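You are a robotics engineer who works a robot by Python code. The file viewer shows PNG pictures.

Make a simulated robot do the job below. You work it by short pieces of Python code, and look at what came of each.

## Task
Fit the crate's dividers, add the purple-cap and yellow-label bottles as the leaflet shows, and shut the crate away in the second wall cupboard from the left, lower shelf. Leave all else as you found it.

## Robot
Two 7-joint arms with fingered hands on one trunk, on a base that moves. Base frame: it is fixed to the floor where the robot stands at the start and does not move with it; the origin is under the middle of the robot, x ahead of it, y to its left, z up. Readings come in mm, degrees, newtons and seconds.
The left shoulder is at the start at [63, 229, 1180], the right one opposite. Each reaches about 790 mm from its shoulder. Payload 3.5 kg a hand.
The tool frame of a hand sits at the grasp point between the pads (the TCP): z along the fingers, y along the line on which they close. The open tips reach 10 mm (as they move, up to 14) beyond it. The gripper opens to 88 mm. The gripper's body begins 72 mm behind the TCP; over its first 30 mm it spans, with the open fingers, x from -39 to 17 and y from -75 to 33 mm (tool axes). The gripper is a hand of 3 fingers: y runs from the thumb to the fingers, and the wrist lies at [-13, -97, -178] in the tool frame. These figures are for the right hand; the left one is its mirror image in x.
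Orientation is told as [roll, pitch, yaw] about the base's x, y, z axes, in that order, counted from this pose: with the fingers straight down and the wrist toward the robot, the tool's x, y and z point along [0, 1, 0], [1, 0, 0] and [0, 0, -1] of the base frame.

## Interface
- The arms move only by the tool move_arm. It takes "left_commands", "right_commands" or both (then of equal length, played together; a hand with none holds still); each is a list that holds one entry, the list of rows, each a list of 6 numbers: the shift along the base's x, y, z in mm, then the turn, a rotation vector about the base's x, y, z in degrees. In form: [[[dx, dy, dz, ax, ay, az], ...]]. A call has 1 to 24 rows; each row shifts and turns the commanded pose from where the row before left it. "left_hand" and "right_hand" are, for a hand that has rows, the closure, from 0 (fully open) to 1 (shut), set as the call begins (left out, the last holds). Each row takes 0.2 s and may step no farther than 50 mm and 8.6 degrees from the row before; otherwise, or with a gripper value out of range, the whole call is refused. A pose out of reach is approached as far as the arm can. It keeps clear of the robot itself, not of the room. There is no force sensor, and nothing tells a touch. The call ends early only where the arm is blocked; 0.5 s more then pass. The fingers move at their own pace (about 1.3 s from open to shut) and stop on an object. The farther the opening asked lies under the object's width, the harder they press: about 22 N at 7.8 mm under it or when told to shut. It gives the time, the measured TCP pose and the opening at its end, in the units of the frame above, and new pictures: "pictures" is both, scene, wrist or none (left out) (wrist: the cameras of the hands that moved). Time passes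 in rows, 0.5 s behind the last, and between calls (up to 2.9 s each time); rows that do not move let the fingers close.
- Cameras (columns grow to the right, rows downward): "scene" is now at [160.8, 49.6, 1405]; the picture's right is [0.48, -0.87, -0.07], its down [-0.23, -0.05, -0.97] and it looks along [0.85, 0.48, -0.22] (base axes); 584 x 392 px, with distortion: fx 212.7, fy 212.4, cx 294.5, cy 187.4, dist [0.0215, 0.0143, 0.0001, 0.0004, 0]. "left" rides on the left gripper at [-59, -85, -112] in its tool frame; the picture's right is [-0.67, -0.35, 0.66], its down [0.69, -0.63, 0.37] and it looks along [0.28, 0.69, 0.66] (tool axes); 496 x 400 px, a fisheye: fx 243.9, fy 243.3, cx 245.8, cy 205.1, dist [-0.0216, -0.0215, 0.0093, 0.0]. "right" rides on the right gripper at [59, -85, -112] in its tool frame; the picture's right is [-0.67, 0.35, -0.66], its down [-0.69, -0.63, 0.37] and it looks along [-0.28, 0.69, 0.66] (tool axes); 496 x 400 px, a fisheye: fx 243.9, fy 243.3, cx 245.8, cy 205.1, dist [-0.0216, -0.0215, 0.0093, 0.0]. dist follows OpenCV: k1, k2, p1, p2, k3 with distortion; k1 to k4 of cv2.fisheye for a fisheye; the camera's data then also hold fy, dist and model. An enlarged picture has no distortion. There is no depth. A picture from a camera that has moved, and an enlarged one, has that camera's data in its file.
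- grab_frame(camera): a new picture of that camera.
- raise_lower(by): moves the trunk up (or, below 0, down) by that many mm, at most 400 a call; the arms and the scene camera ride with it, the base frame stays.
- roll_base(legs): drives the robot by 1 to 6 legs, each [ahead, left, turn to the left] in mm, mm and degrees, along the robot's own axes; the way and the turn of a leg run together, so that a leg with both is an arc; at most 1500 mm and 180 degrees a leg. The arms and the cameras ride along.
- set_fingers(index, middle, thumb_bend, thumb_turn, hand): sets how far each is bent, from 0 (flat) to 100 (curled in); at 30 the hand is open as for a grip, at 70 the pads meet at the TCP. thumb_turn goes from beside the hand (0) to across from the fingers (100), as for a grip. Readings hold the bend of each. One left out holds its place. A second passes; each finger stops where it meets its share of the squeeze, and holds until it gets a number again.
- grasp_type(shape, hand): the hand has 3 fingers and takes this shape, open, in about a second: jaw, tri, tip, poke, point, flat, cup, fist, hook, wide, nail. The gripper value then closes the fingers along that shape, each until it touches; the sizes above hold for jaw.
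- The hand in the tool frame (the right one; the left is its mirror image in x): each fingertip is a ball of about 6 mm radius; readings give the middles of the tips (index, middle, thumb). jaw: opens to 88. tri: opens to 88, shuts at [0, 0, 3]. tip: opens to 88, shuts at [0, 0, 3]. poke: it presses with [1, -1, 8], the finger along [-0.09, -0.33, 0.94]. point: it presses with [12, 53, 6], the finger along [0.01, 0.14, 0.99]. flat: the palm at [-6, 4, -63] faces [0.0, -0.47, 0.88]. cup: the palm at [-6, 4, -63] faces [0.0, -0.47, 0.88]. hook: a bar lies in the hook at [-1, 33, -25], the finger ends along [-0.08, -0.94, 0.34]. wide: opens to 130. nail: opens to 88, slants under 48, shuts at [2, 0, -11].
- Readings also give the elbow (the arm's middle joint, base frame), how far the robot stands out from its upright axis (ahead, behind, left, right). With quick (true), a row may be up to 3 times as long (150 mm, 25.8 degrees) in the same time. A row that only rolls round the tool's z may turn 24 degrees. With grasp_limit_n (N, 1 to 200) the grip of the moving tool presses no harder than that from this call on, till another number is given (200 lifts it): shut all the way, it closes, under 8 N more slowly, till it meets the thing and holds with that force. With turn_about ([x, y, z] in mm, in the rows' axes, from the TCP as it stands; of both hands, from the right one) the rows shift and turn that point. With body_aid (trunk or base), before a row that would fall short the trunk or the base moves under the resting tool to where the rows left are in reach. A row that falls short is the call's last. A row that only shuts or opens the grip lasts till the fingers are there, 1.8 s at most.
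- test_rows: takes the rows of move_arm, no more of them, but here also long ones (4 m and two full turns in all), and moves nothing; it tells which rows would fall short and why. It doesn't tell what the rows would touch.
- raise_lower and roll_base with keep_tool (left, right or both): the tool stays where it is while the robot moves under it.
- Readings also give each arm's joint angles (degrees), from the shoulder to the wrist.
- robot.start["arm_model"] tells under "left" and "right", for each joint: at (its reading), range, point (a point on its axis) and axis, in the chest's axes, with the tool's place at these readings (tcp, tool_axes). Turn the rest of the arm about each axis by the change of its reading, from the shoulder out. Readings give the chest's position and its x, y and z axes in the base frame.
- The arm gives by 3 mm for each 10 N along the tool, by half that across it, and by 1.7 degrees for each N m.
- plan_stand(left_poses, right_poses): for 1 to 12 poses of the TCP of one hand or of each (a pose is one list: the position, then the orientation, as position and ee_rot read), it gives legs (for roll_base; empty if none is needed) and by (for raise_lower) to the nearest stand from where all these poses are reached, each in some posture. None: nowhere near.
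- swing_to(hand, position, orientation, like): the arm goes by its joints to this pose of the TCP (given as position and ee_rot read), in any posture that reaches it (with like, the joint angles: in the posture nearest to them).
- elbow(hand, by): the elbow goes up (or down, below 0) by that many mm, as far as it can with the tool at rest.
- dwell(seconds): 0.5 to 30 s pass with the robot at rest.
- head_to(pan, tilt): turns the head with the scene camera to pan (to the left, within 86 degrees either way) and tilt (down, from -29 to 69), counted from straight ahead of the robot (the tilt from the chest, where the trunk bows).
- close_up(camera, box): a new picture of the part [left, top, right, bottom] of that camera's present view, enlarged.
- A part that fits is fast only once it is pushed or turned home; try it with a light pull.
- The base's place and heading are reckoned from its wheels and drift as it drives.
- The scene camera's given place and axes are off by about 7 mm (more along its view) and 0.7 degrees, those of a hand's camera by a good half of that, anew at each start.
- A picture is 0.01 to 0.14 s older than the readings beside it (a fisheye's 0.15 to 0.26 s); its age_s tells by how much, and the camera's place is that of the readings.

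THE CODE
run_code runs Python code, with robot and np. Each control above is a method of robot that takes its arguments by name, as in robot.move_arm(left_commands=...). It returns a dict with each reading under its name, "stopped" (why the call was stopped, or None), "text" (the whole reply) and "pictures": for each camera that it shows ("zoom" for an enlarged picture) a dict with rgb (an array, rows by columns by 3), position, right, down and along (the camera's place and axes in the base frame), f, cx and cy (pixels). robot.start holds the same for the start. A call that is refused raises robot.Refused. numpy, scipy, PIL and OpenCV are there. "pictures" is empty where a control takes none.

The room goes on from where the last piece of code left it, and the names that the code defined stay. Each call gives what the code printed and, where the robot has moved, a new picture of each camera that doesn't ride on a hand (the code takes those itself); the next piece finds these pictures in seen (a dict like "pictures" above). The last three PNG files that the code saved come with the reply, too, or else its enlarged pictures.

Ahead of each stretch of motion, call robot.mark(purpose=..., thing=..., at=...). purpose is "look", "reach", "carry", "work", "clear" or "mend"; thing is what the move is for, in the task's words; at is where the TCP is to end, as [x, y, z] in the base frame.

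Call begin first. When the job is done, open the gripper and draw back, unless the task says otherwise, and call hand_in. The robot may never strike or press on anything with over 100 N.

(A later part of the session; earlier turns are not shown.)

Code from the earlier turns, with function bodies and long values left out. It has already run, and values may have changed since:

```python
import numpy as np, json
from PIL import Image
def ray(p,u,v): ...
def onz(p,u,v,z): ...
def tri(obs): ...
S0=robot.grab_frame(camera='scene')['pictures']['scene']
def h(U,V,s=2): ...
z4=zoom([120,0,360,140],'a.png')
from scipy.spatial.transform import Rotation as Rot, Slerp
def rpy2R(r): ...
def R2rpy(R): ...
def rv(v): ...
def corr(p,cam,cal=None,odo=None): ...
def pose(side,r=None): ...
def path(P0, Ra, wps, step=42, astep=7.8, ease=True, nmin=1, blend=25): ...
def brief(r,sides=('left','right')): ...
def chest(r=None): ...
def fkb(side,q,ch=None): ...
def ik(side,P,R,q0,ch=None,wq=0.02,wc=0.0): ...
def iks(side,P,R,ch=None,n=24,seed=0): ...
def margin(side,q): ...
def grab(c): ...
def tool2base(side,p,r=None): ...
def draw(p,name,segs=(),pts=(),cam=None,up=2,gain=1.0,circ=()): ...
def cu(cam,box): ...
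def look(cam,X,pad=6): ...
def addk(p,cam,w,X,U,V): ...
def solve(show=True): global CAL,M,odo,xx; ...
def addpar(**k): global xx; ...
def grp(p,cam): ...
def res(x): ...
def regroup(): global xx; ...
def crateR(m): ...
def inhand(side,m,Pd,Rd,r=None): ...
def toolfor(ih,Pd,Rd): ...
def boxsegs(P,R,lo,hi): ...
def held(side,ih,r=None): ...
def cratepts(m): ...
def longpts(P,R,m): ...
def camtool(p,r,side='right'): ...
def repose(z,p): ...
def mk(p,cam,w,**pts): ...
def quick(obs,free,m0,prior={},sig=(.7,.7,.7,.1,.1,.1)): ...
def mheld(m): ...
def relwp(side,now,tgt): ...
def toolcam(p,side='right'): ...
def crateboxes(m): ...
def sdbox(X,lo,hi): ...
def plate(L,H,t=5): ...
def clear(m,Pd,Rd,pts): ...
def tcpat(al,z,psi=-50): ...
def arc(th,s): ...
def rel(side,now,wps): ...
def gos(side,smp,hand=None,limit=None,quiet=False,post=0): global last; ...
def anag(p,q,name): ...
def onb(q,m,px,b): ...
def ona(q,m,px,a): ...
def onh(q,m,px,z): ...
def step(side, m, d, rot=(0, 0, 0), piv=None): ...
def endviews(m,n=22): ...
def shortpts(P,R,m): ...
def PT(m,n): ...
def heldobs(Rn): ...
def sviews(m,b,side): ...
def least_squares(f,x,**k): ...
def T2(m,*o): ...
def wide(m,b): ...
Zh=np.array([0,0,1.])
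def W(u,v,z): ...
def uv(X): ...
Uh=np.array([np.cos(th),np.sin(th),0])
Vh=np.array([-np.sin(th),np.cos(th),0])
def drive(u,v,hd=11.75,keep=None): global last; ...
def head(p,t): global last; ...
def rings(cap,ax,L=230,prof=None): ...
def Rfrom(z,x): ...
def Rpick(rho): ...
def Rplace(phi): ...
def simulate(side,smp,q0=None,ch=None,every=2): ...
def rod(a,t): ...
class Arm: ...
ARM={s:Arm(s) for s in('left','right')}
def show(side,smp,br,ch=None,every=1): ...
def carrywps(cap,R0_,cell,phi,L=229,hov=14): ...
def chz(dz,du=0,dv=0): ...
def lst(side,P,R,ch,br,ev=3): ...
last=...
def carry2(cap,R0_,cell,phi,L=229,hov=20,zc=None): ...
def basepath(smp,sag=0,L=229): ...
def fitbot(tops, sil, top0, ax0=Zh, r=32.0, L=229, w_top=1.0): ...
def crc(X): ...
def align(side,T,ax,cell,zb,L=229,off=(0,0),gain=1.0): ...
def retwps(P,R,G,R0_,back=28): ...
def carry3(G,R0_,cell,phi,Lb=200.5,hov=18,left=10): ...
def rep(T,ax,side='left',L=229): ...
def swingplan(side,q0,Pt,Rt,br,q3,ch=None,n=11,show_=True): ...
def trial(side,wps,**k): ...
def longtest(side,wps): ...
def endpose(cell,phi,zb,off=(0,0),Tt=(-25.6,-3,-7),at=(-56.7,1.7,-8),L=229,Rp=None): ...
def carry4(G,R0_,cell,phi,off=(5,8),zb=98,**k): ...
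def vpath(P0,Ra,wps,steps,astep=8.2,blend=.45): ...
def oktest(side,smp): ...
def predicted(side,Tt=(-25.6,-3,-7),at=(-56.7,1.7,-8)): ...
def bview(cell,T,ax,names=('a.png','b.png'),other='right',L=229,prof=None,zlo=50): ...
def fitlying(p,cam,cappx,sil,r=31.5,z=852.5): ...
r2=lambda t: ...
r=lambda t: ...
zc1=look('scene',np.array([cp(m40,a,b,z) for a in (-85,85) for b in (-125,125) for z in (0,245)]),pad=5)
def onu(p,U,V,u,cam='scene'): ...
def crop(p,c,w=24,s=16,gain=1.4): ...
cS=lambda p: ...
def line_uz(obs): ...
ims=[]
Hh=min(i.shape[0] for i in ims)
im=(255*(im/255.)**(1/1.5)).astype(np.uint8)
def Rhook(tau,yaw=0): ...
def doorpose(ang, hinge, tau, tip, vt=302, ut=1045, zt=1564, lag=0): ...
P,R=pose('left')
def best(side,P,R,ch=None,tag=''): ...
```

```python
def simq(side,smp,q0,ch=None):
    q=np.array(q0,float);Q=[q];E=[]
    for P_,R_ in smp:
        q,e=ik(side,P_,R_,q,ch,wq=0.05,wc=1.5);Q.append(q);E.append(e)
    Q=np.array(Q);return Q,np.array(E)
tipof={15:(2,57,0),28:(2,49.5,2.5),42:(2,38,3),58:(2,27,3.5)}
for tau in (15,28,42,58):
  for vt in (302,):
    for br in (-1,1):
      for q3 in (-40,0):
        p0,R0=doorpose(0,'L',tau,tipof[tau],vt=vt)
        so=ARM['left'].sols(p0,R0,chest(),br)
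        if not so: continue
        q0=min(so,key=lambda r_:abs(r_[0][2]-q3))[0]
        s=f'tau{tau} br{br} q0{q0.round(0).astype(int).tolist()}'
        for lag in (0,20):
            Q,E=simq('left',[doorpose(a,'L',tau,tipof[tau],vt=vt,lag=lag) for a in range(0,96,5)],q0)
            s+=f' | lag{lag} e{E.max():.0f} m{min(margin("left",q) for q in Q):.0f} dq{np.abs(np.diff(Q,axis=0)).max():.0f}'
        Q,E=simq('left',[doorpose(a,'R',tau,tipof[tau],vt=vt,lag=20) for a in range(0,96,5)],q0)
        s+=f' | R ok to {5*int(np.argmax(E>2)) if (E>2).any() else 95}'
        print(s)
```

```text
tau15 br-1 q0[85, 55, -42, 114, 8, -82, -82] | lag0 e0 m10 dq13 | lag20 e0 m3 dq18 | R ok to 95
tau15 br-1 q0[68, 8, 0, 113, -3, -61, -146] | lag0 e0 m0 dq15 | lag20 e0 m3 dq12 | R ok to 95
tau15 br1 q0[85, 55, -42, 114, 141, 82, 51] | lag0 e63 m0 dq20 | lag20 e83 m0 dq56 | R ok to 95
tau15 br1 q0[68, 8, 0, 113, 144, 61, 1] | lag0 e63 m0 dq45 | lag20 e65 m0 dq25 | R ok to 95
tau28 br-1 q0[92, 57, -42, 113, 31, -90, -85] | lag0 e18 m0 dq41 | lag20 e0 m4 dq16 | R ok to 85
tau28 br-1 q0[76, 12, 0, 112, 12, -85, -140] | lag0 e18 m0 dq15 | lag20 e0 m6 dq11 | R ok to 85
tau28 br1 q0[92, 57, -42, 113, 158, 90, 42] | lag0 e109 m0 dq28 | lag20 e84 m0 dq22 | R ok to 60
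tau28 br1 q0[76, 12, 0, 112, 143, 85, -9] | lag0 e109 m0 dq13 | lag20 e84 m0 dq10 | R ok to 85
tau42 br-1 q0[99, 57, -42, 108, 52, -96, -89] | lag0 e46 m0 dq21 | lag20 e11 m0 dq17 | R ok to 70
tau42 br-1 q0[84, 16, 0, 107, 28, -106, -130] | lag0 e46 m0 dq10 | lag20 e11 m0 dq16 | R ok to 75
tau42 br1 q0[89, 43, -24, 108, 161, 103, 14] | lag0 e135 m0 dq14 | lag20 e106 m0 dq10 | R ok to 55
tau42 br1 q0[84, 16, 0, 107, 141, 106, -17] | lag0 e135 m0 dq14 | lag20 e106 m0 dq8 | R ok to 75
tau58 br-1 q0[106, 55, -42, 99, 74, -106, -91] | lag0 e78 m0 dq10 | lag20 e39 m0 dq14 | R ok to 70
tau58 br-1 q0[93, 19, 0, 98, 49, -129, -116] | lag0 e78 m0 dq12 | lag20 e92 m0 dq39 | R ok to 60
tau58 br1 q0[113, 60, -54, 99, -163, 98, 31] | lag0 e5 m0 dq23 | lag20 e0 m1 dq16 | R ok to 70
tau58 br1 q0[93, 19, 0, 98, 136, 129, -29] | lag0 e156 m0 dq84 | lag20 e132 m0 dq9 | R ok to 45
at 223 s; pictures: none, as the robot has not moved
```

```python
tau=22;tipH=np.array([2,49.5,2.5])
p0,R0=doorpose(0,'L',tau,tipH)
pre=p0+W(-25,0,-110)
qh,o=swingplan('left',last['left_joint angles'],pre,R0,-1,-40)
q0=np.array(last['left_joint angles'],float)
for t in np.linspace(0,1,11):
    f=fkb('left',q0+(qh-q0)*t,chest());print(round(t,1),'cam',uv(f[0]+f[1]@np.array([-59,-85,-112.])).round(0),'ftip',uv(f[0]+f[1]@np.array([0,55,5.])).round(0))
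print(R2rpy(R0),np.allclose(rpy2R(R2rpy(R0)),R0,atol=.01))
```

```text
to [ 71.  53. -42. 128.   7. -93. -79.]
[[ 902.  196. 1092.  803.  317. 1221.  753.  588. 1303.]
 [ 919.  196. 1108.  806.  309. 1232.  757.  585. 1297.]
 [ 942.  199. 1131.  808.  302. 1243.  761.  581. 1291.]
 [ 965.  205. 1162.  809.  296. 1255.  764.  578. 1285.]
 [ 987.  214. 1201.  811.  291. 1267.  768.  574. 1279.]
 [1003.  225. 1247.  812.  287. 1279.  770.  571. 1273.]
 [1011.  239. 1297.  813.  285. 1292.  773.  568. 1266.]
 [1010.  254. 1348.  814.  284. 1304.  775.  565. 1259.]
 [1002.  270. 1395.  815.  285. 1317.  777.  562. 1252.]
 [ 988.  287. 1436.  816.  287. 1329.  779.  559. 1245.]
 [ 973.  304. 1470.  817.  291. 1342.  780.  557. 1238.]]
0.0 cam [ 818.  221. 1217.] ftip [ 957.  195. 1087.]
0.1 cam [ 804.  215. 1205.] ftip [ 971.  181. 1119.]
0.2 cam [ 803.  219. 1191.] ftip [ 984.  171. 1152.]
0.3 cam [ 816.  232. 1181.] ftip [ 996.  166. 1185.]
0.4 cam [ 840.  250. 1182.] ftip [1008.  167. 1219.]
0.5 cam [ 866.  273. 1199.] ftip [1020.  174. 1256.]
0.6 cam [ 888.  298. 1229.] ftip [1030.  188. 1294.]
0.7 cam [ 898.  322. 1270.] ftip [1038.  208. 1335.]
0.8 cam [ 894.  343. 1316.] ftip [1040.  235. 1376.]
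0.9 cam [ 877.  358. 1360.] ftip [1036.  267. 1417.]
1.0 cam [ 852.  363. 1398.] ftip [1026.  304. 1454.]
[180.   22.   11.7] True
at 223 s; pictures: none, as the robot has not moved
```

```python
robot.mark(purpose='reach',thing='door of the second wall cupboard from the left',at=[float(v) for v in p0])
pre0=p0+W(-35,0,-150)
qh,o=swingplan('left',last['left_joint angles'],pre0,R0,-1,-40,show_=False)
last=robot.swing_to(hand='left',position=[float(v) for v in pre0],orientation=[float(v) for v in R2rpy(R0)],like=[float(v) for v in qh]);brief(last,('left',))
P,R=pose('left')
gos('left',vpath(P,R,[(p0+W(-15,0,-85),R0)],[22]),hand=0.0,limit=200,post=2)
print(last['left_fingertips'],last['left_bend'])
tips=[tool2base('left',t) for t in last['left_fingertips']];print([uv(t).round(1) for t in tips])
HS=lambda u=1033,us=1055:[(W(u,70,1556.7),W(u,534,1556.7)),(W(u,70,1574.3),W(u,534,1574.3)),(W(us,70,1535),W(us,534,1535))]
pl=grab('left');draw(pl,'a.png',segs=HS(),pts=tips,cam='left',gain=1.4)
zl=look('left',np.array(tips[:2]+[W(1033,302,1580),W(1055,250,1535),W(1055,350,1535)]),pad=15);draw(zl,'b.png',segs=HS(),pts=tips,cam='left',gain=1.4)
zs=look('scene',np.array(tips+[W(1033,302,1580),W(1055,250,1535),W(1055,350,1535),tips[0]-[0,0,60]]),pad=10);draw(zs,'c.png',segs=HS(),pts=tips,cam='scene',gain=1.4)
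```

```text
t 226.8 stopped: None
  left [883.2, 494.1, 1429.9] [-179.8, 21.9, 11.8] gap 42.9 q [81.2, 62.6, -62.8, 133.0, 10.1, -105.3, -57.6] elb [632.9, 717.4, 1287.7]
  chest [438.7, 240.8, 1248.4] base [451.1, 244.4, 11.7]
t 228.7 stopped: None
  left [898.8, 495.9, 1494.5] [-179.9, 22.0, 11.7] gap 86.6 q [89.1, 63.4, -59.1, 126.2, 16.7, -97.5, -63.2] elb [633.3, 714.2, 1320.1]
  chest [438.3, 240.8, 1248.4] base [451.1, 244.4, 11.7]
[[-5.3, 48.1, 3.3], [10.0, 50.1, 3.5], [-0.1, -49.5, 1.0]] [31.0, 30.0, 30.0, 97.0]
[array([1026.8,  307.7, 1479.5]), array([1028.7,  292.4, 1479. ]), array([ 935.4,  302.6, 1514. ])]
at 229 s; pictures: scene, a.png, b.png, c.png
```

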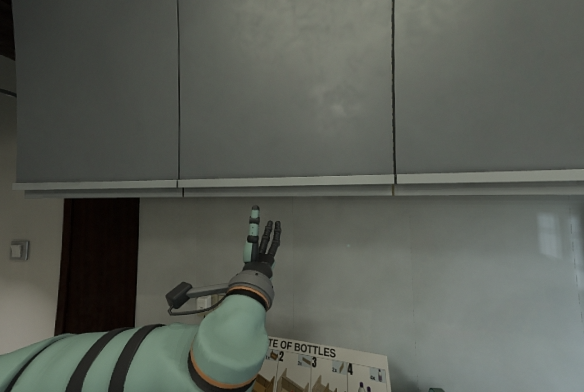

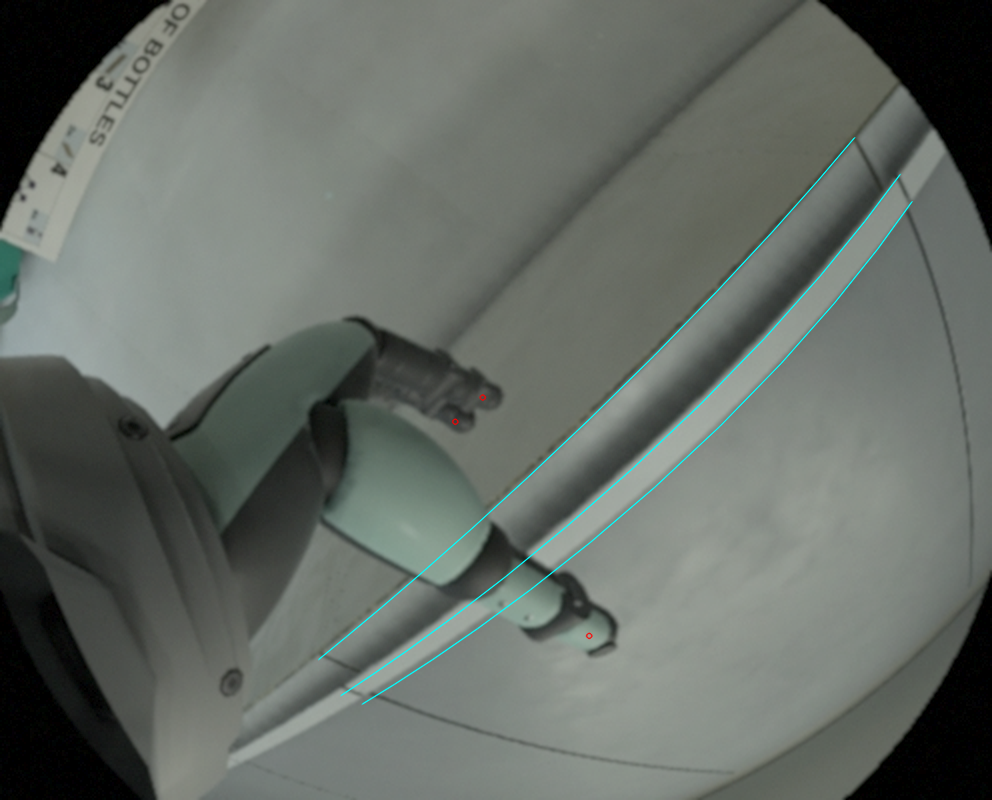

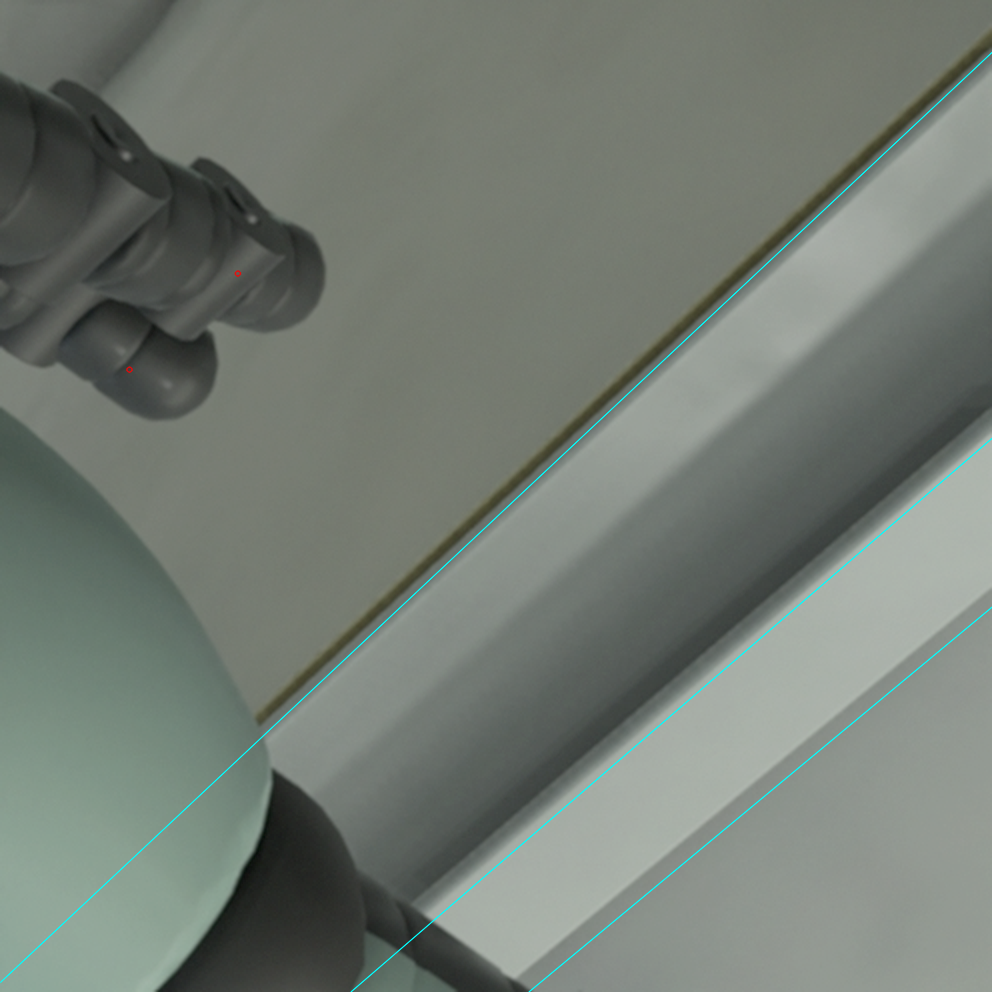

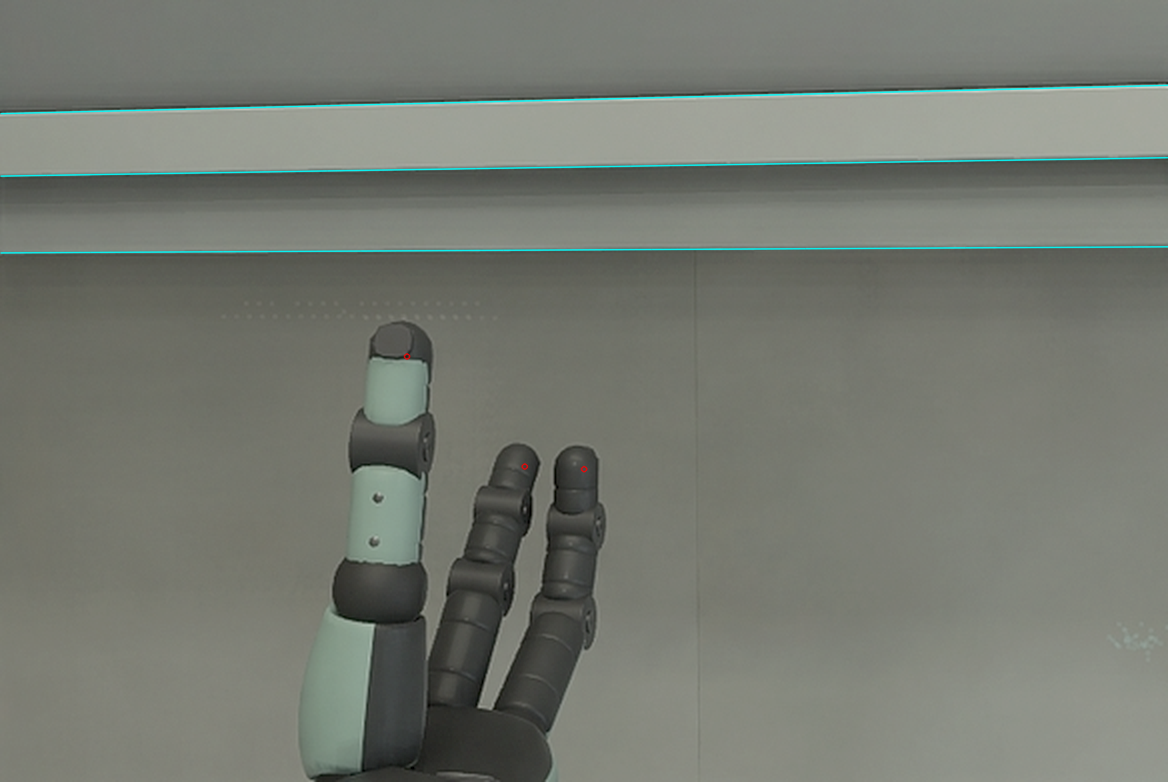

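```python
P,R=pose('left');q=corr(zl,'left')
def toolpt(U,V,x,off=(0,0)):
    o,d=ray(q,*h(U-off[0],V-off[1]));ot=(o-P)@R;dt=d@R;return (ot+dt*(x-ot[0])/dt[0]).round(1)
print('tips',toolpt(275,281,-5.3),toolpt(165,370,9.5))
for off in ((0,0),(35,4)):
    print(off,'DIP',toolpt(243,205,-15,off),'PIP',toolpt(115,140,-21,off))
qs=corr(zs,'scene')
for n,U,V in (('tip',518,466),('DIP',503,508),('PIP',480,580),('mtip',576,469),('mDIP',575,523),('mPIP',564,617)):
    o,d=ray(qs,*h(U,V));X=o+d*(1030-o@Uh)/(d@Uh);print(n,uv(X).round(1),((X-P)@R).round(1))
# lip / strip edges from the left camera, at their known heights
for n,U,V,z in (('lip top',800,752,1574.3),('lip bot front',800,584,1556.7),('lip bot back',800,562,1556.7),('strip bot',700,318,1535)):
    print(n,[uv(onz(q,*h(U-o[0],V-o[1]),z)).round(1)[0] for o in ((0,0),(35,4))])
```

```text
tips [-5.3 51.4 10.5] [ 9.5 52.6  9.2]
(0, 0) DIP [-15.   37.7 -10.8] PIP [-21.   17.8 -39.7]
(35, 4) DIP [-15.  34. -17.] PIP [-21.   14.9 -44.1]
tip [1030.   310.5 1479.1] [-8.1 51.2  4.1]
DIP [1030.   314.6 1468.2] [-12.1  55.3  -6.1]
PIP [1030.   320.9 1449.4] [-18.4  62.4 -23.5]
mtip [1030.   294.8 1478.7] [ 7.6 51.4  3.7]
mDIP [1030.   295.2 1464.8] [ 7.3 56.6 -9.1]
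mPIP [1030.   298.2 1440.8] [  4.3  65.6 -31.4]
lip top [np.float64(1034.8), np.float64(1039.2)]
lip bot front [np.float64(1035.5), np.float64(1040.2)]
lip bot back [np.float64(1038.5), np.float64(1043.3)]
strip bot [np.float64(1056.2), np.float64(1062.5)]
at 229 s; pictures: none, as the robot has not moved
```

```python
res={}
for n,a,b in (('tip',(275,281),(518,466)),('DIP',(243,205),(478,503)),('PIP',(115,140),(449,575)),('mtip',(165,370),(576,469))):
    X,e=tri([(q,*h(*a)),(qs,*h(*b))]);res[n]=X;print(n,uv(X).round(1),((X-P)@R).round(1),e)
for a,b in (('DIP','tip'),('PIP','DIP')):
    d=uv(res[b]-res[a]);print(a,b,d.round(1),'lean to wall',np.degrees(np.arctan2(d[0],d[2])).round(0))
```

```text
tip [1024.3  309.4 1480.9] [-7.  45.3  3.6] [1.3, 1.3]
DIP [1015.8  316.3 1471.6] [-13.9  40.9  -8.2] [0.1, 0.1]
PIP [1001.3  318.3 1456. ] [-15.8  33.3 -28.1] [0.4, 0.4]
mtip [1026.9  294.6 1480.1] [ 7.8 48.   3.8] [1.2, 1.2]
DIP tip [ 8.4 -6.9  9.3] lean to wall 42.0
PIP DIP [14.5 -1.9 15.6] lean to wall 43.0
at 229 s; pictures: none, as the robot has not moved
```

```python
tipH=np.array([2,34.5,3.3])
P,R=pose('left')
tgt=W(1040,302,1538)-R0@tipH
gos('left',vpath(P,R,[(tgt,R0)],[22]),hand=0.35,post=2)
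print(last['left_fingertips'],last['left_bend'])
tips=[tool2base('left',t) for t in last['left_fingertips']];print([uv(t).round(1) for t in tips])
zl=look('left',np.array(tips[:2]+[W(1033,302,1580),tips[0]-[0,0,50]]),pad=18);draw(zl,'a.png',segs=HS(),pts=tips,cam='left',gain=1.4)
zs=look('scene',np.array(tips[:2]+[W(1033,302,1580),W(1055,270,1535),W(1055,330,1535),tips[0]-[0,0,60]]),pad=6);draw(zs,'b.png',segs=HS(),pts=tips,cam='scene',gain=1.4)
```

```text
t 230.2 stopped: None
  left [923.7, 503.3, 1548.9] [179.6, 22.0, 11.5] gap 57.3 q [95.6, 62.6, -58.3, 116.2, 19.1, -88.1, -68.4] elb [637.4, 702.4, 1351.0]
  chest [437.4, 240.1, 1248.4] base [451.1, 244.4, 11.7]
[[-5.2, 34.3, 4.4], [8.4, 33.6, 2.8], [-0.3, -34.8, 3.7]] [44.0, 44.0, 44.0, 99.0]
[array([1040.3,  309.7, 1540.1]), array([1039. ,  296.1, 1539. ]), array([ 976. ,  305.1, 1565.4])]
at 230 s; pictures: scene, a.png, b.png
```

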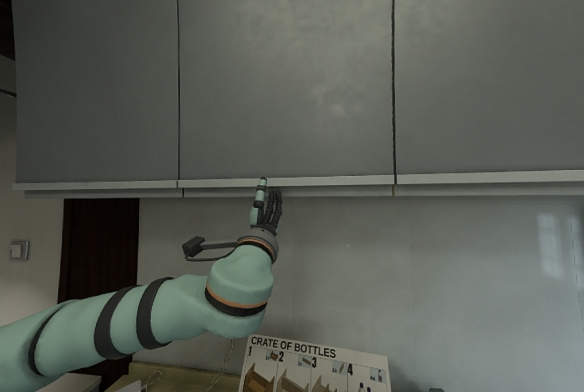

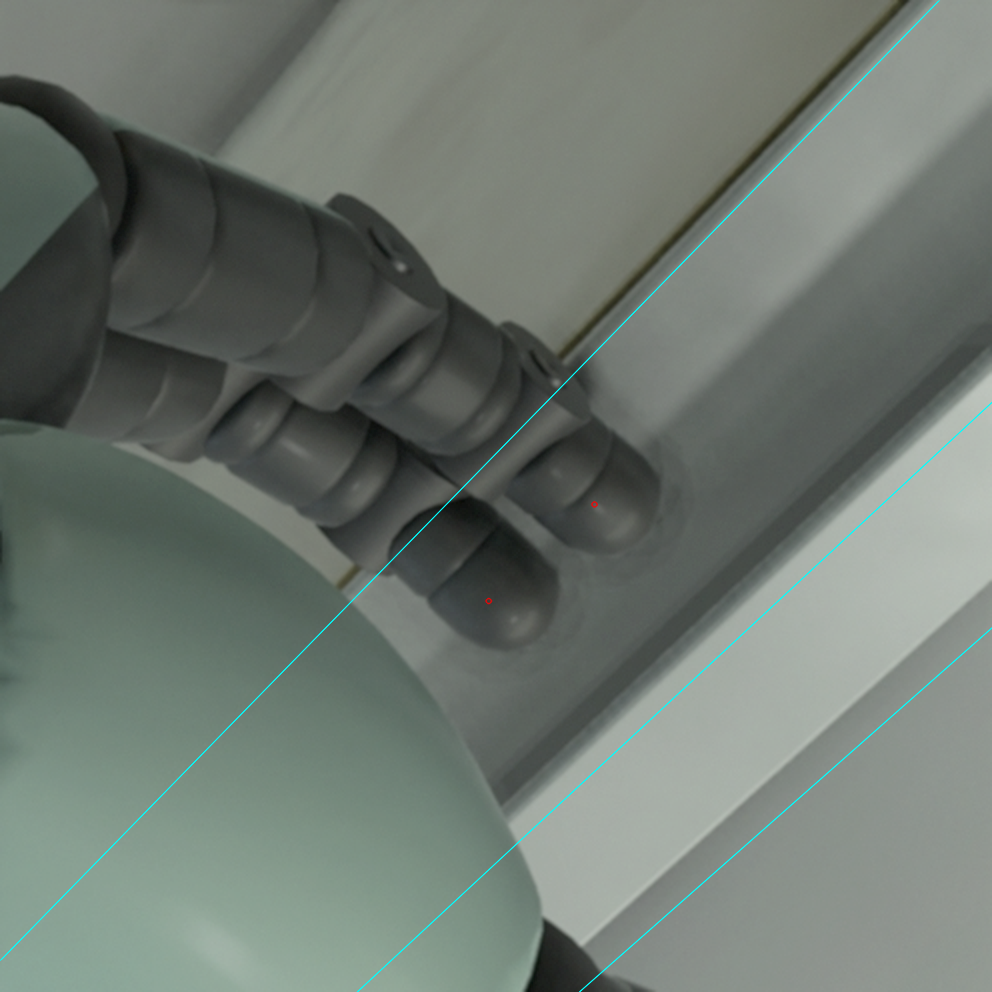

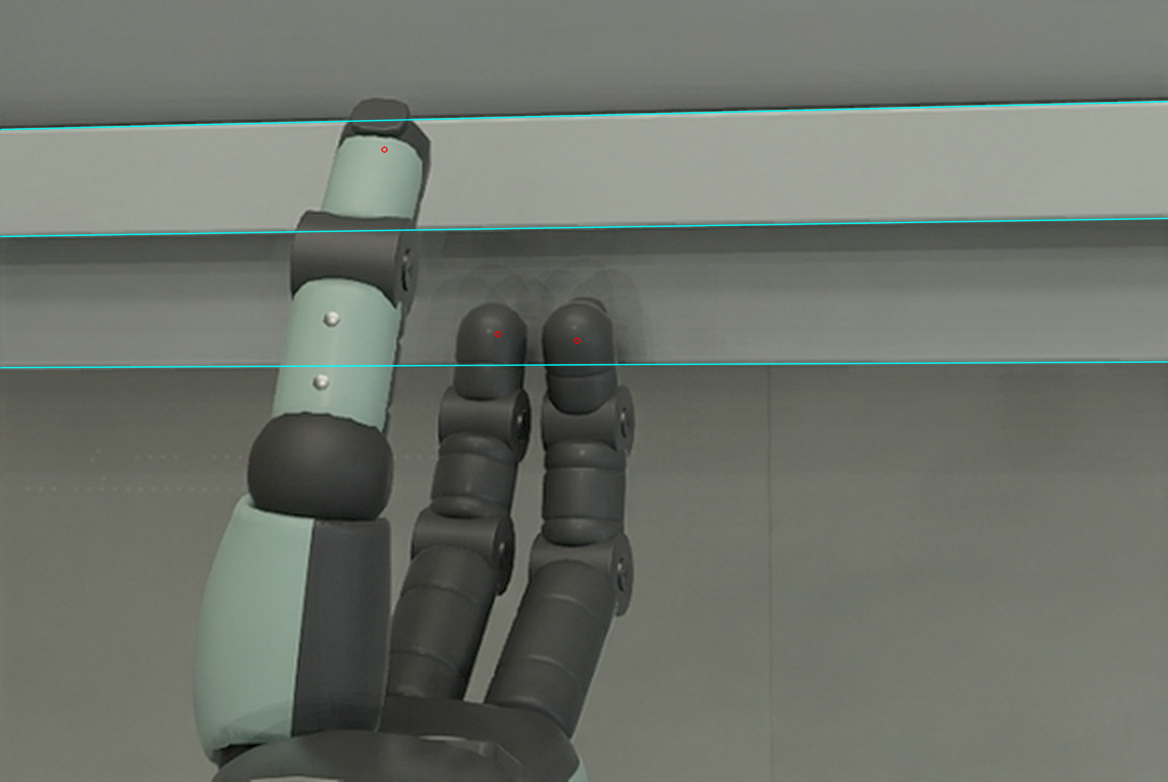

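```python
P,R=pose('left');q=corr(zl,'left');qs=corr(zs,'scene');res={}
for n,a,b in (('tip',(607,497),(492,337)),('DIP',(544,370),(440,423)),('PIP',(388,250),(414,548)),('mtip',(500,592),(578,338))):
    X,e=tri([(q,*h(*a)),(qs,*h(*b))]);res[n]=X;print(n,uv(X).round(1),((X-P)@R).round(1),e)
for a,b in (('DIP','tip'),('PIP','DIP')):
    d=uv(res[b]-res[a]);print(a,b,d.round(1),'lean to wall',np.degrees(np.arctan2(d[0],d[2])).round(0))
g=np.array(Image.open('a.png').convert('L')).astype(float)
raw=np.array(Image.fromarray(zl['rgb']).convert('L').resize((992,992),Image.BICUBIC)).astype(float)
col=raw[100:800,798:803].mean(1);dcol=np.gradient(col);idx=[i for i in range(2,len(col)-2) if abs(dcol[i])>.8 and abs(dcol[i])==np.abs(dcol[max(i-5,0):i+6]).max()];print([(i+100,round(dcol[i],1)) for i in idx])
for n,a,b in (('lip top',(800,750),(600,113)),('lip bot front',(800,548),(600,225)),('lip bot back',(800,533),(600,227)),('strip bot',(800,112),(700,364))):
    print(n,line_uz([(q,h(*a)),(qs,h(*b))]))
```

```text
tip [1040.   310.9 1540. ] [-6.4 34.1  4.2] [0.5, 0.5]
DIP [1036.   318.  1525.9] [-13.5  35.6 -10.4] [0.0, 0.0]
PIP [1028.4  319.7 1506.6] [-15.3  35.7 -31.1] [0.1, 0.1]
mtip [1040.8  296.7 1539.6] [ 7.9 35.   4. ] [0.4, 0.4]
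DIP tip [ 4.  -7.1 14.1] lean to wall 16.0
PIP DIP [ 7.6 -1.7 19.2] lean to wall 22.0
[(102, np.float64(-6.3)), (103, np.float64(-6.3)), (114, np.float64(8.6)), (126, np.float64(1.9)), (137, np.float64(4.2)), (289, np.float64(-2.2)), (290, np.float64(-2.2)), (296, np.float64(-2.1)), (431, np.float64(0.9)), (494, np.float64(-1.6)), (495, np.float64(-1.6)), (524, np.float64(4.1)), (551, np.float64(6.7)), (578, np.float64(-0.8)), (681, np.float64(-0.8)), (682, np.float64(-0.8)), (751, np.float64(-9.0)), (781, np.float64(0.9))]
lip top [1040.3 1575.2]
lip bot front [1038.2 1557.2]
lip bot back [1039.9 1557. ]
strip bot [1060.6 1534.9]
at 230 s; pictures: none, as the robot has not moved
```

```python
tipH=np.array([2,28.3,3.3])
P,R=pose('left')
w=[(W(1050.5,302,1545)-R0@tipH,R0),(W(1051,302,1563.5)-R0@tipH,R0)]
gos('left',vpath(P,R,w,[6,8],blend=.2),hand=0.49,post=2)
print(last['left_fingertips'],last['left_bend'])
tips=[tool2base('left',t) for t in last['left_fingertips']];print([uv(t).round(1) for t in tips])
HS=lambda u=1039,us=1060.5:[(W(u,69,1557),W(u,539,1557)),(W(u,69,1575),W(u,539,1575)),(W(us,69,1535),W(us,539,1535))]
zl=look('left',np.array(tips[:2]+[W(1033,302,1580),tips[0]-[0,0,50]]),pad=18);draw(zl,'a.png',segs=HS(),pts=tips,cam='left',gain=1.4)
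zs=look('scene',np.array(tips[:2]+[W(1033,302,1580),W(1055,270,1535),W(1055,330,1535),tips[0]-[0,0,60]]),pad=6);draw(zs,'b.png',segs=HS(),pts=tips,cam='scene',gain=1.4)
```

```text
t 232.5 stopped: None
  left [937.3, 506.6, 1571.0] [-179.7, 22.9, 11.9] gap 40.8 q [100.0, 62.4, -60.1, 110.8, 21.1, -83.2, -71.1] elb [639.0, 693.3, 1367.2]
  chest [436.9, 240.9, 1246.5] base [451.3, 244.4, 11.7]
[[-4.9, 28.1, 3.5], [8.8, 22.7, 4.2], [-0.5, -28.8, 1.6]] [50.0, 53.0, 50.0, 100.0]
[array([1048.1,  310.1, 1563.3]), array([1043.4,  296.3, 1566. ]), array([ 994.9,  305.5, 1583.7])]
at 232 s; pictures: scene, a.png, b.png
```

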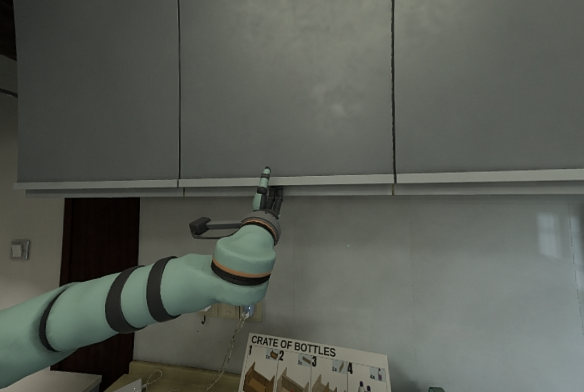

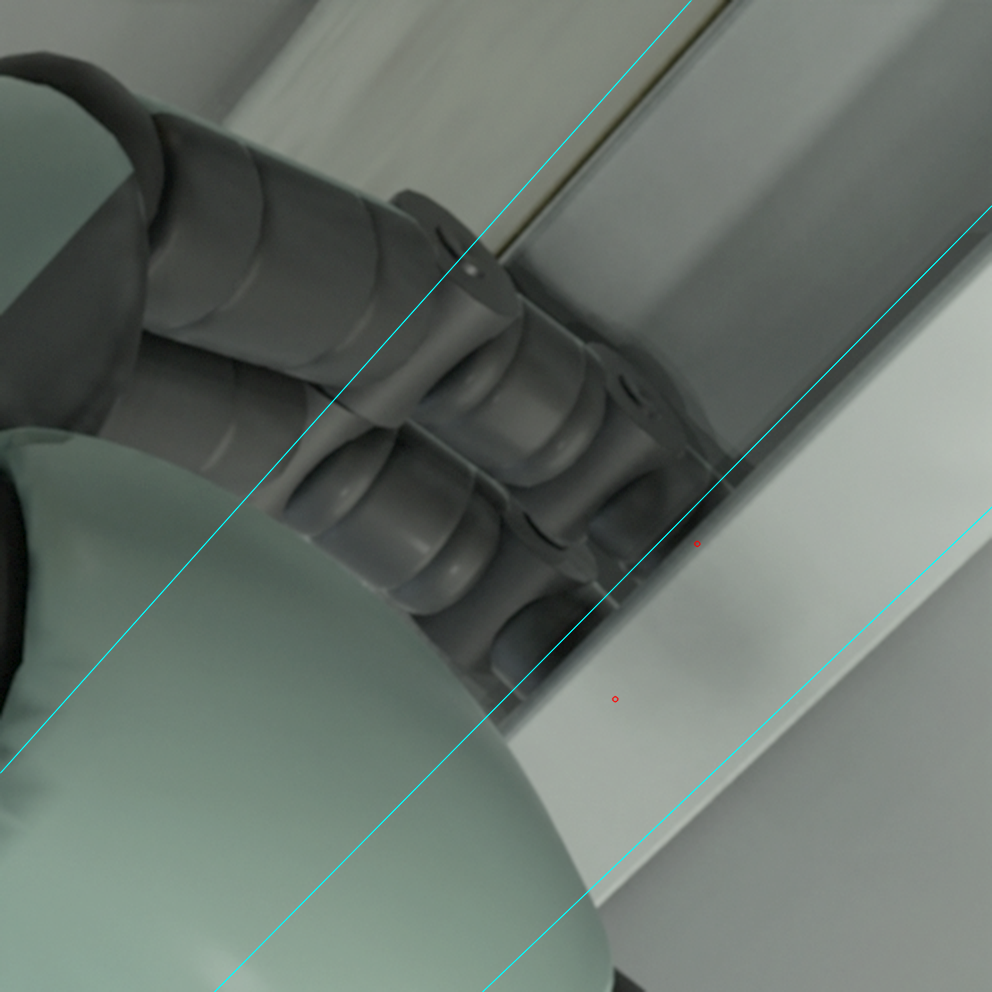

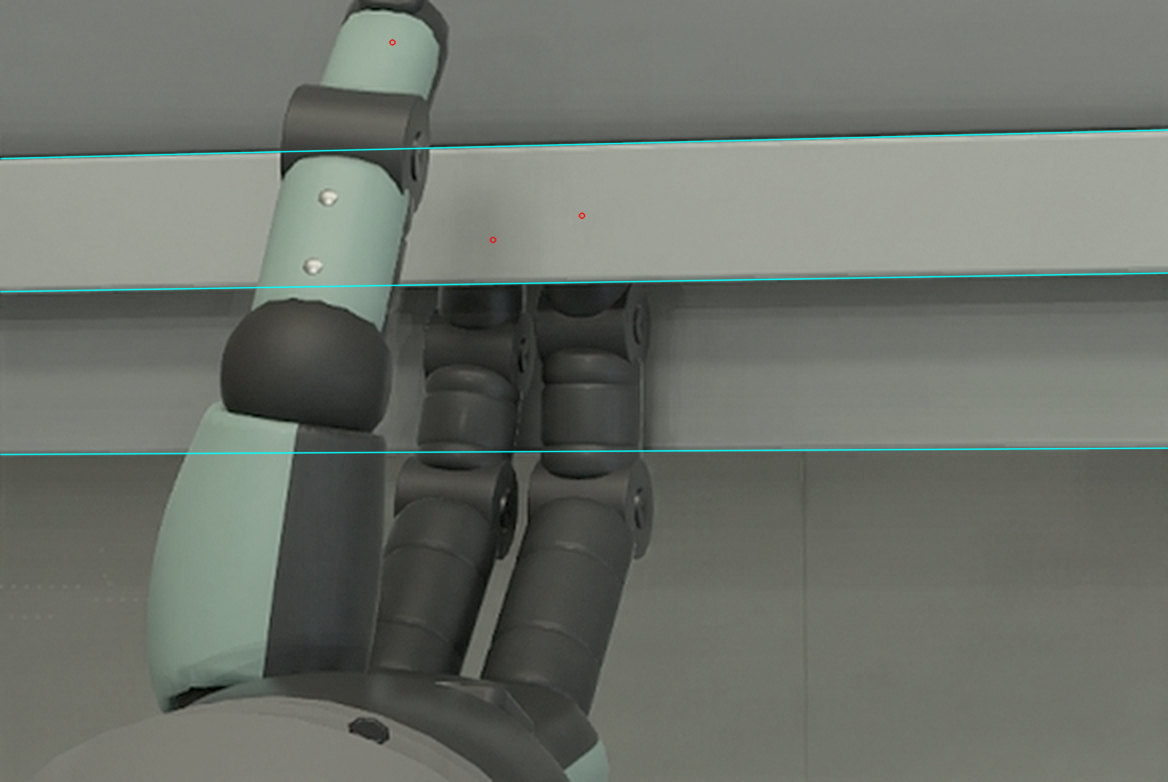

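```python
P,R=pose('left')
robot.mark(purpose='work',thing='door of the second wall cupboard from the left',at=[float(v) for v in P-Uh*28])
gos('left',vpath(P,R,[(P-Uh*28,R)],[7]),post=2)
print(last['left_fingertips'],last['left_bend'])
tips=[tool2base('left',t) for t in last['left_fingertips']];print([uv(t).round(1) for t in tips])
ps=grab('scene');draw(ps,'a.png',segs=HS(),pts=tips,cam='scene',gain=1.4)
zl=look('left',np.array(tips[:2]+[W(1033,302,1580),tips[0]-[0,0,50]]),pad=18);draw(zl,'b.png',segs=HS(),pts=tips,cam='left',gain=1.4)
```

```text
t 234.6 stopped: None
  left [914.1, 499.7, 1570.8] [-179.8, 22.5, 11.9] gap 44.5 q [99.6, 63.9, -58.0, 116.3, 24.0, -88.4, -70.6] elb [632.7, 704.7, 1365.7]
  chest [439.6, 240.2, 1248.2] base [451.1, 244.4, 11.7]
[[-4.7, 28.2, 4.2], [9.2, 28.8, 4.5], [-0.5, -28.8, 1.6]] [50.0, 49.0, 50.0, 100.0]
[array([1024.4,  307.8, 1563.9]), array([1025. ,  293.9, 1563.9]), array([ 970.7,  303.5, 1583.3])]
at 235 s; pictures: scene, a.png, b.png
```

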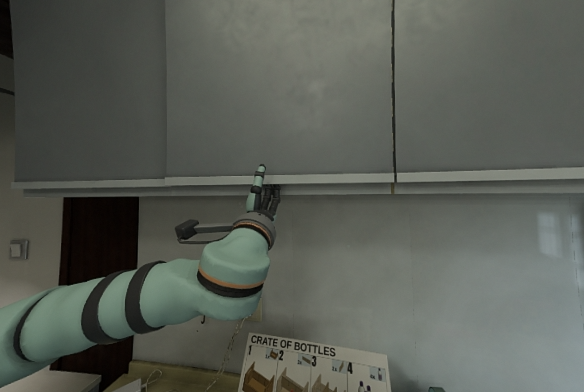

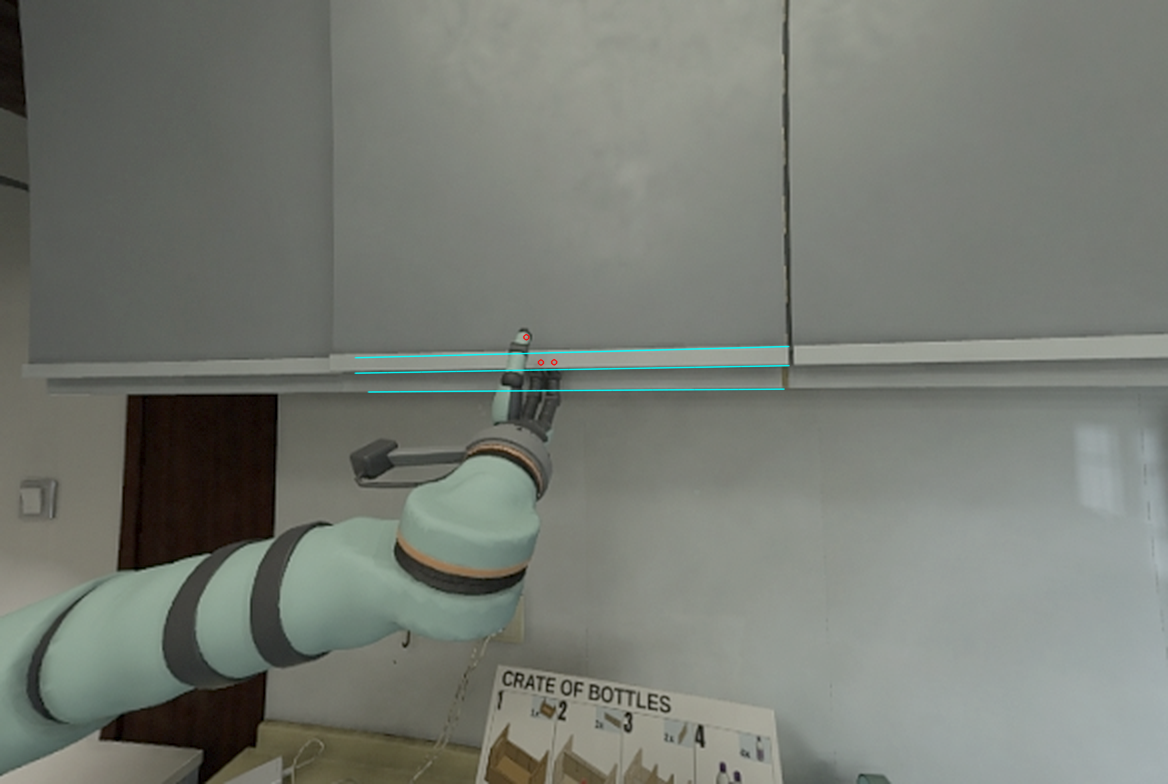

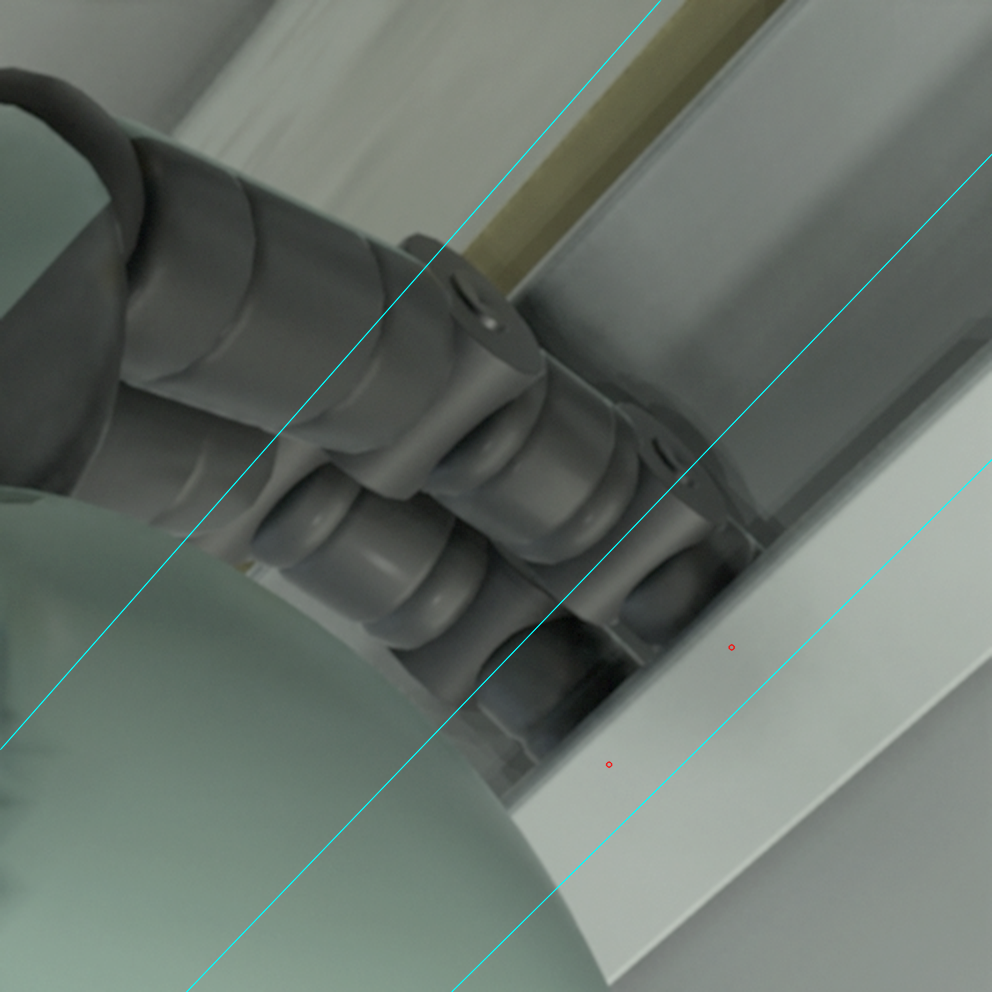

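```python
P,R=pose('left');tipnow=P+R@np.array([2,28.5,4.3]);print(uv(tipnow))
Hg=W(1040,69,0)
def arc(a,lag=12,a0=5.2,r_add=0):
    D=rv([0,0,a-a0]);X=Hg+D@(tipnow-Hg)
    if r_add: d=X-Hg;d[2]=0;X=X+d/np.linalg.norm(d)*r_add
    yaw=max(0,a-lag) if a>lag+0 else 0
    Rr=rv([0,0,yaw])@R
    return X-Rr@np.array([2,28.5,4.3]),Rr
q0=np.array(last['left_joint angles'],float)
for bu,bv in ((410,148),(410,100),(420,60),(420,20)):
    ch=chz(0,bu-491.6,bv-147.7)
    Q0,E0=simq('left',[(P,R)]*1,q0,chz(0,(bu-491.6)/2,(bv-147.7)/2));Q0,E0=simq('left',[(P,R)]*2,Q0[-1],ch)
    for lag in (5,15):
        Q,E=simq('left',[arc(a,lag) for a in range(10,101,5)],Q0[-1],ch)
        el=np.array([uv(fkb('left',q_,ch)[2][3]) for q_ in Q]);wr=np.array([uv(fkb('left',q_,ch)[2][5]) for q_ in Q])
        print((bu,bv),'lag',lag,'ok to',10+5*int(np.argmax(E>2))-5 if (E>2).any() else 100,'q90',Q[17].round(0),'elb90',el[17].round(0),'wr90',wr[17].round(0),'min elb u',el[:,0].min().round(0))
print('cam at tilt 40',uv(zc1['position']))
```

```text
[1024.7  301.1 1563.9]
(410, 148) lag 5 ok to 80 q90 [ 127.  -22.  -29.   11.   -9. -158.  -72.] elb90 [ 621.  137. 1355.] wr90 [ 781.  -89. 1429.] min elb u 621.0
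(410, 148) lag 15 ok to 85 q90 [ 129.  -23.  -30.   12.   -4. -153.  -70.] elb90 [ 612.  133. 1360.] wr90 [ 763.  -99. 1439.] min elb u 611.0
(410, 100) lag 5 ok to 90 q90 [ 117.  -18.  -20.   25.  -25. -159.  -78.] elb90 [ 658.  116. 1339.] wr90 [ 801. -111. 1443.] min elb u 633.0
(410, 100) lag 15 ok to 95 q90 [ 111.  -13.  -32.   45.  -18. -156.  -86.] elb90 [ 683.  137. 1320.] wr90 [ 770. -107. 1444.] min elb u 623.0
(420, 60) lag 5 ok to 95 q90 [ 105.   -8.  -32.   53.  -27. -156.  -95.] elb90 [ 717.  126. 1305.] wr90 [ 802. -111. 1444.] min elb u 653.0
(420, 60) lag 15 ok to 100 q90 [ 104.   -5.  -36.   63.  -18. -156.  -95.] elb90 [ 725.  139. 1302.] wr90 [ 770. -107. 1444.] min elb u 648.0
(420, 20) lag 5 ok to 100 q90 [ 101.   -0.  -36.   66.  -24. -156. -101.] elb90 [ 740.  128. 1296.] wr90 [ 802. -111. 1444.] min elb u 643.0
(420, 20) lag 15 ok to 100 q90 [ 100.    2.  -39.   75.  -15. -157.  -99.] elb90 [ 745.  138. 1296.] wr90 [ 770. -107. 1444.] min elb u 622.0
cam at tilt 40 [ 596.2  168.2 1461.2]
at 235 s; pictures: none, as the robot has not moved
```

```python
robot.mark(purpose='work',thing='door of the second wall cupboard from the left',at=[float(v) for v in arc(90)[0]])
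drive(402,52,keep='left')
print(last['left_fingertips'],last['left_bend'])
tips=[tool2base('left',t) for t in last['left_fingertips']];print([uv(t).round(1) for t in tips])
ps=grab('scene');draw(ps,'a.png',segs=HS(1036,1057),pts=tips,cam='scene',gain=1.4);print(uv(ps['position']))
zl=look('left',np.array(tips[:2]+[W(1013,302,1580),tips[0]-[0,0,50]]),pad=18);draw(zl,'b.png',pts=tips,cam='left',gain=1.4)
P,R=pose('left');tipnow=P+R@np.array([2,28.5,4.3])
smp=[arc(a,10) for a in np.r_[7.5,np.arange(12,86,6.5),88]];oktest('left',smp)
```

```text
t 237.9 stopped: None
  left [913.9, 502.7, 1570.0] [-179.8, 22.2, 12.0] gap 44.5 q [95.1, 70.2, -61.9, 98.2, 7.0, -58.5, -70.2] elb [537.4, 614.6, 1355.3]
  right [803.6, -118.2, 1261.8] [0.6, 0.5, 20.1] gap 37.0 q [56.4, 117.7, -27.4, 126.6, -93.2, 76.8, -170.3] elb [514.4, -362.8, 1389.4]
  chest [370.7, 130.3, 1250.1] base [380.7, 129.9, 12.0]
  base uv [399.2  49.7   0. ] 12.0 [637.0, 260.0, 506.0, 587.0]
[[-4.8, 27.9, 2.9], [10.5, 29.0, 3.0], [-0.5, -28.8, 1.6]] [50.0, 50.0, 50.0, 100.0]
[array([1024. ,  311. , 1562.2]), array([1025.1,  295.7, 1561.8]), array([ 971.1,  306.4, 1582.4])]
[ 516.6   71.6 1537.8]
14 every row is in reach
at 238 s; pictures: scene, a.png, b.png
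```

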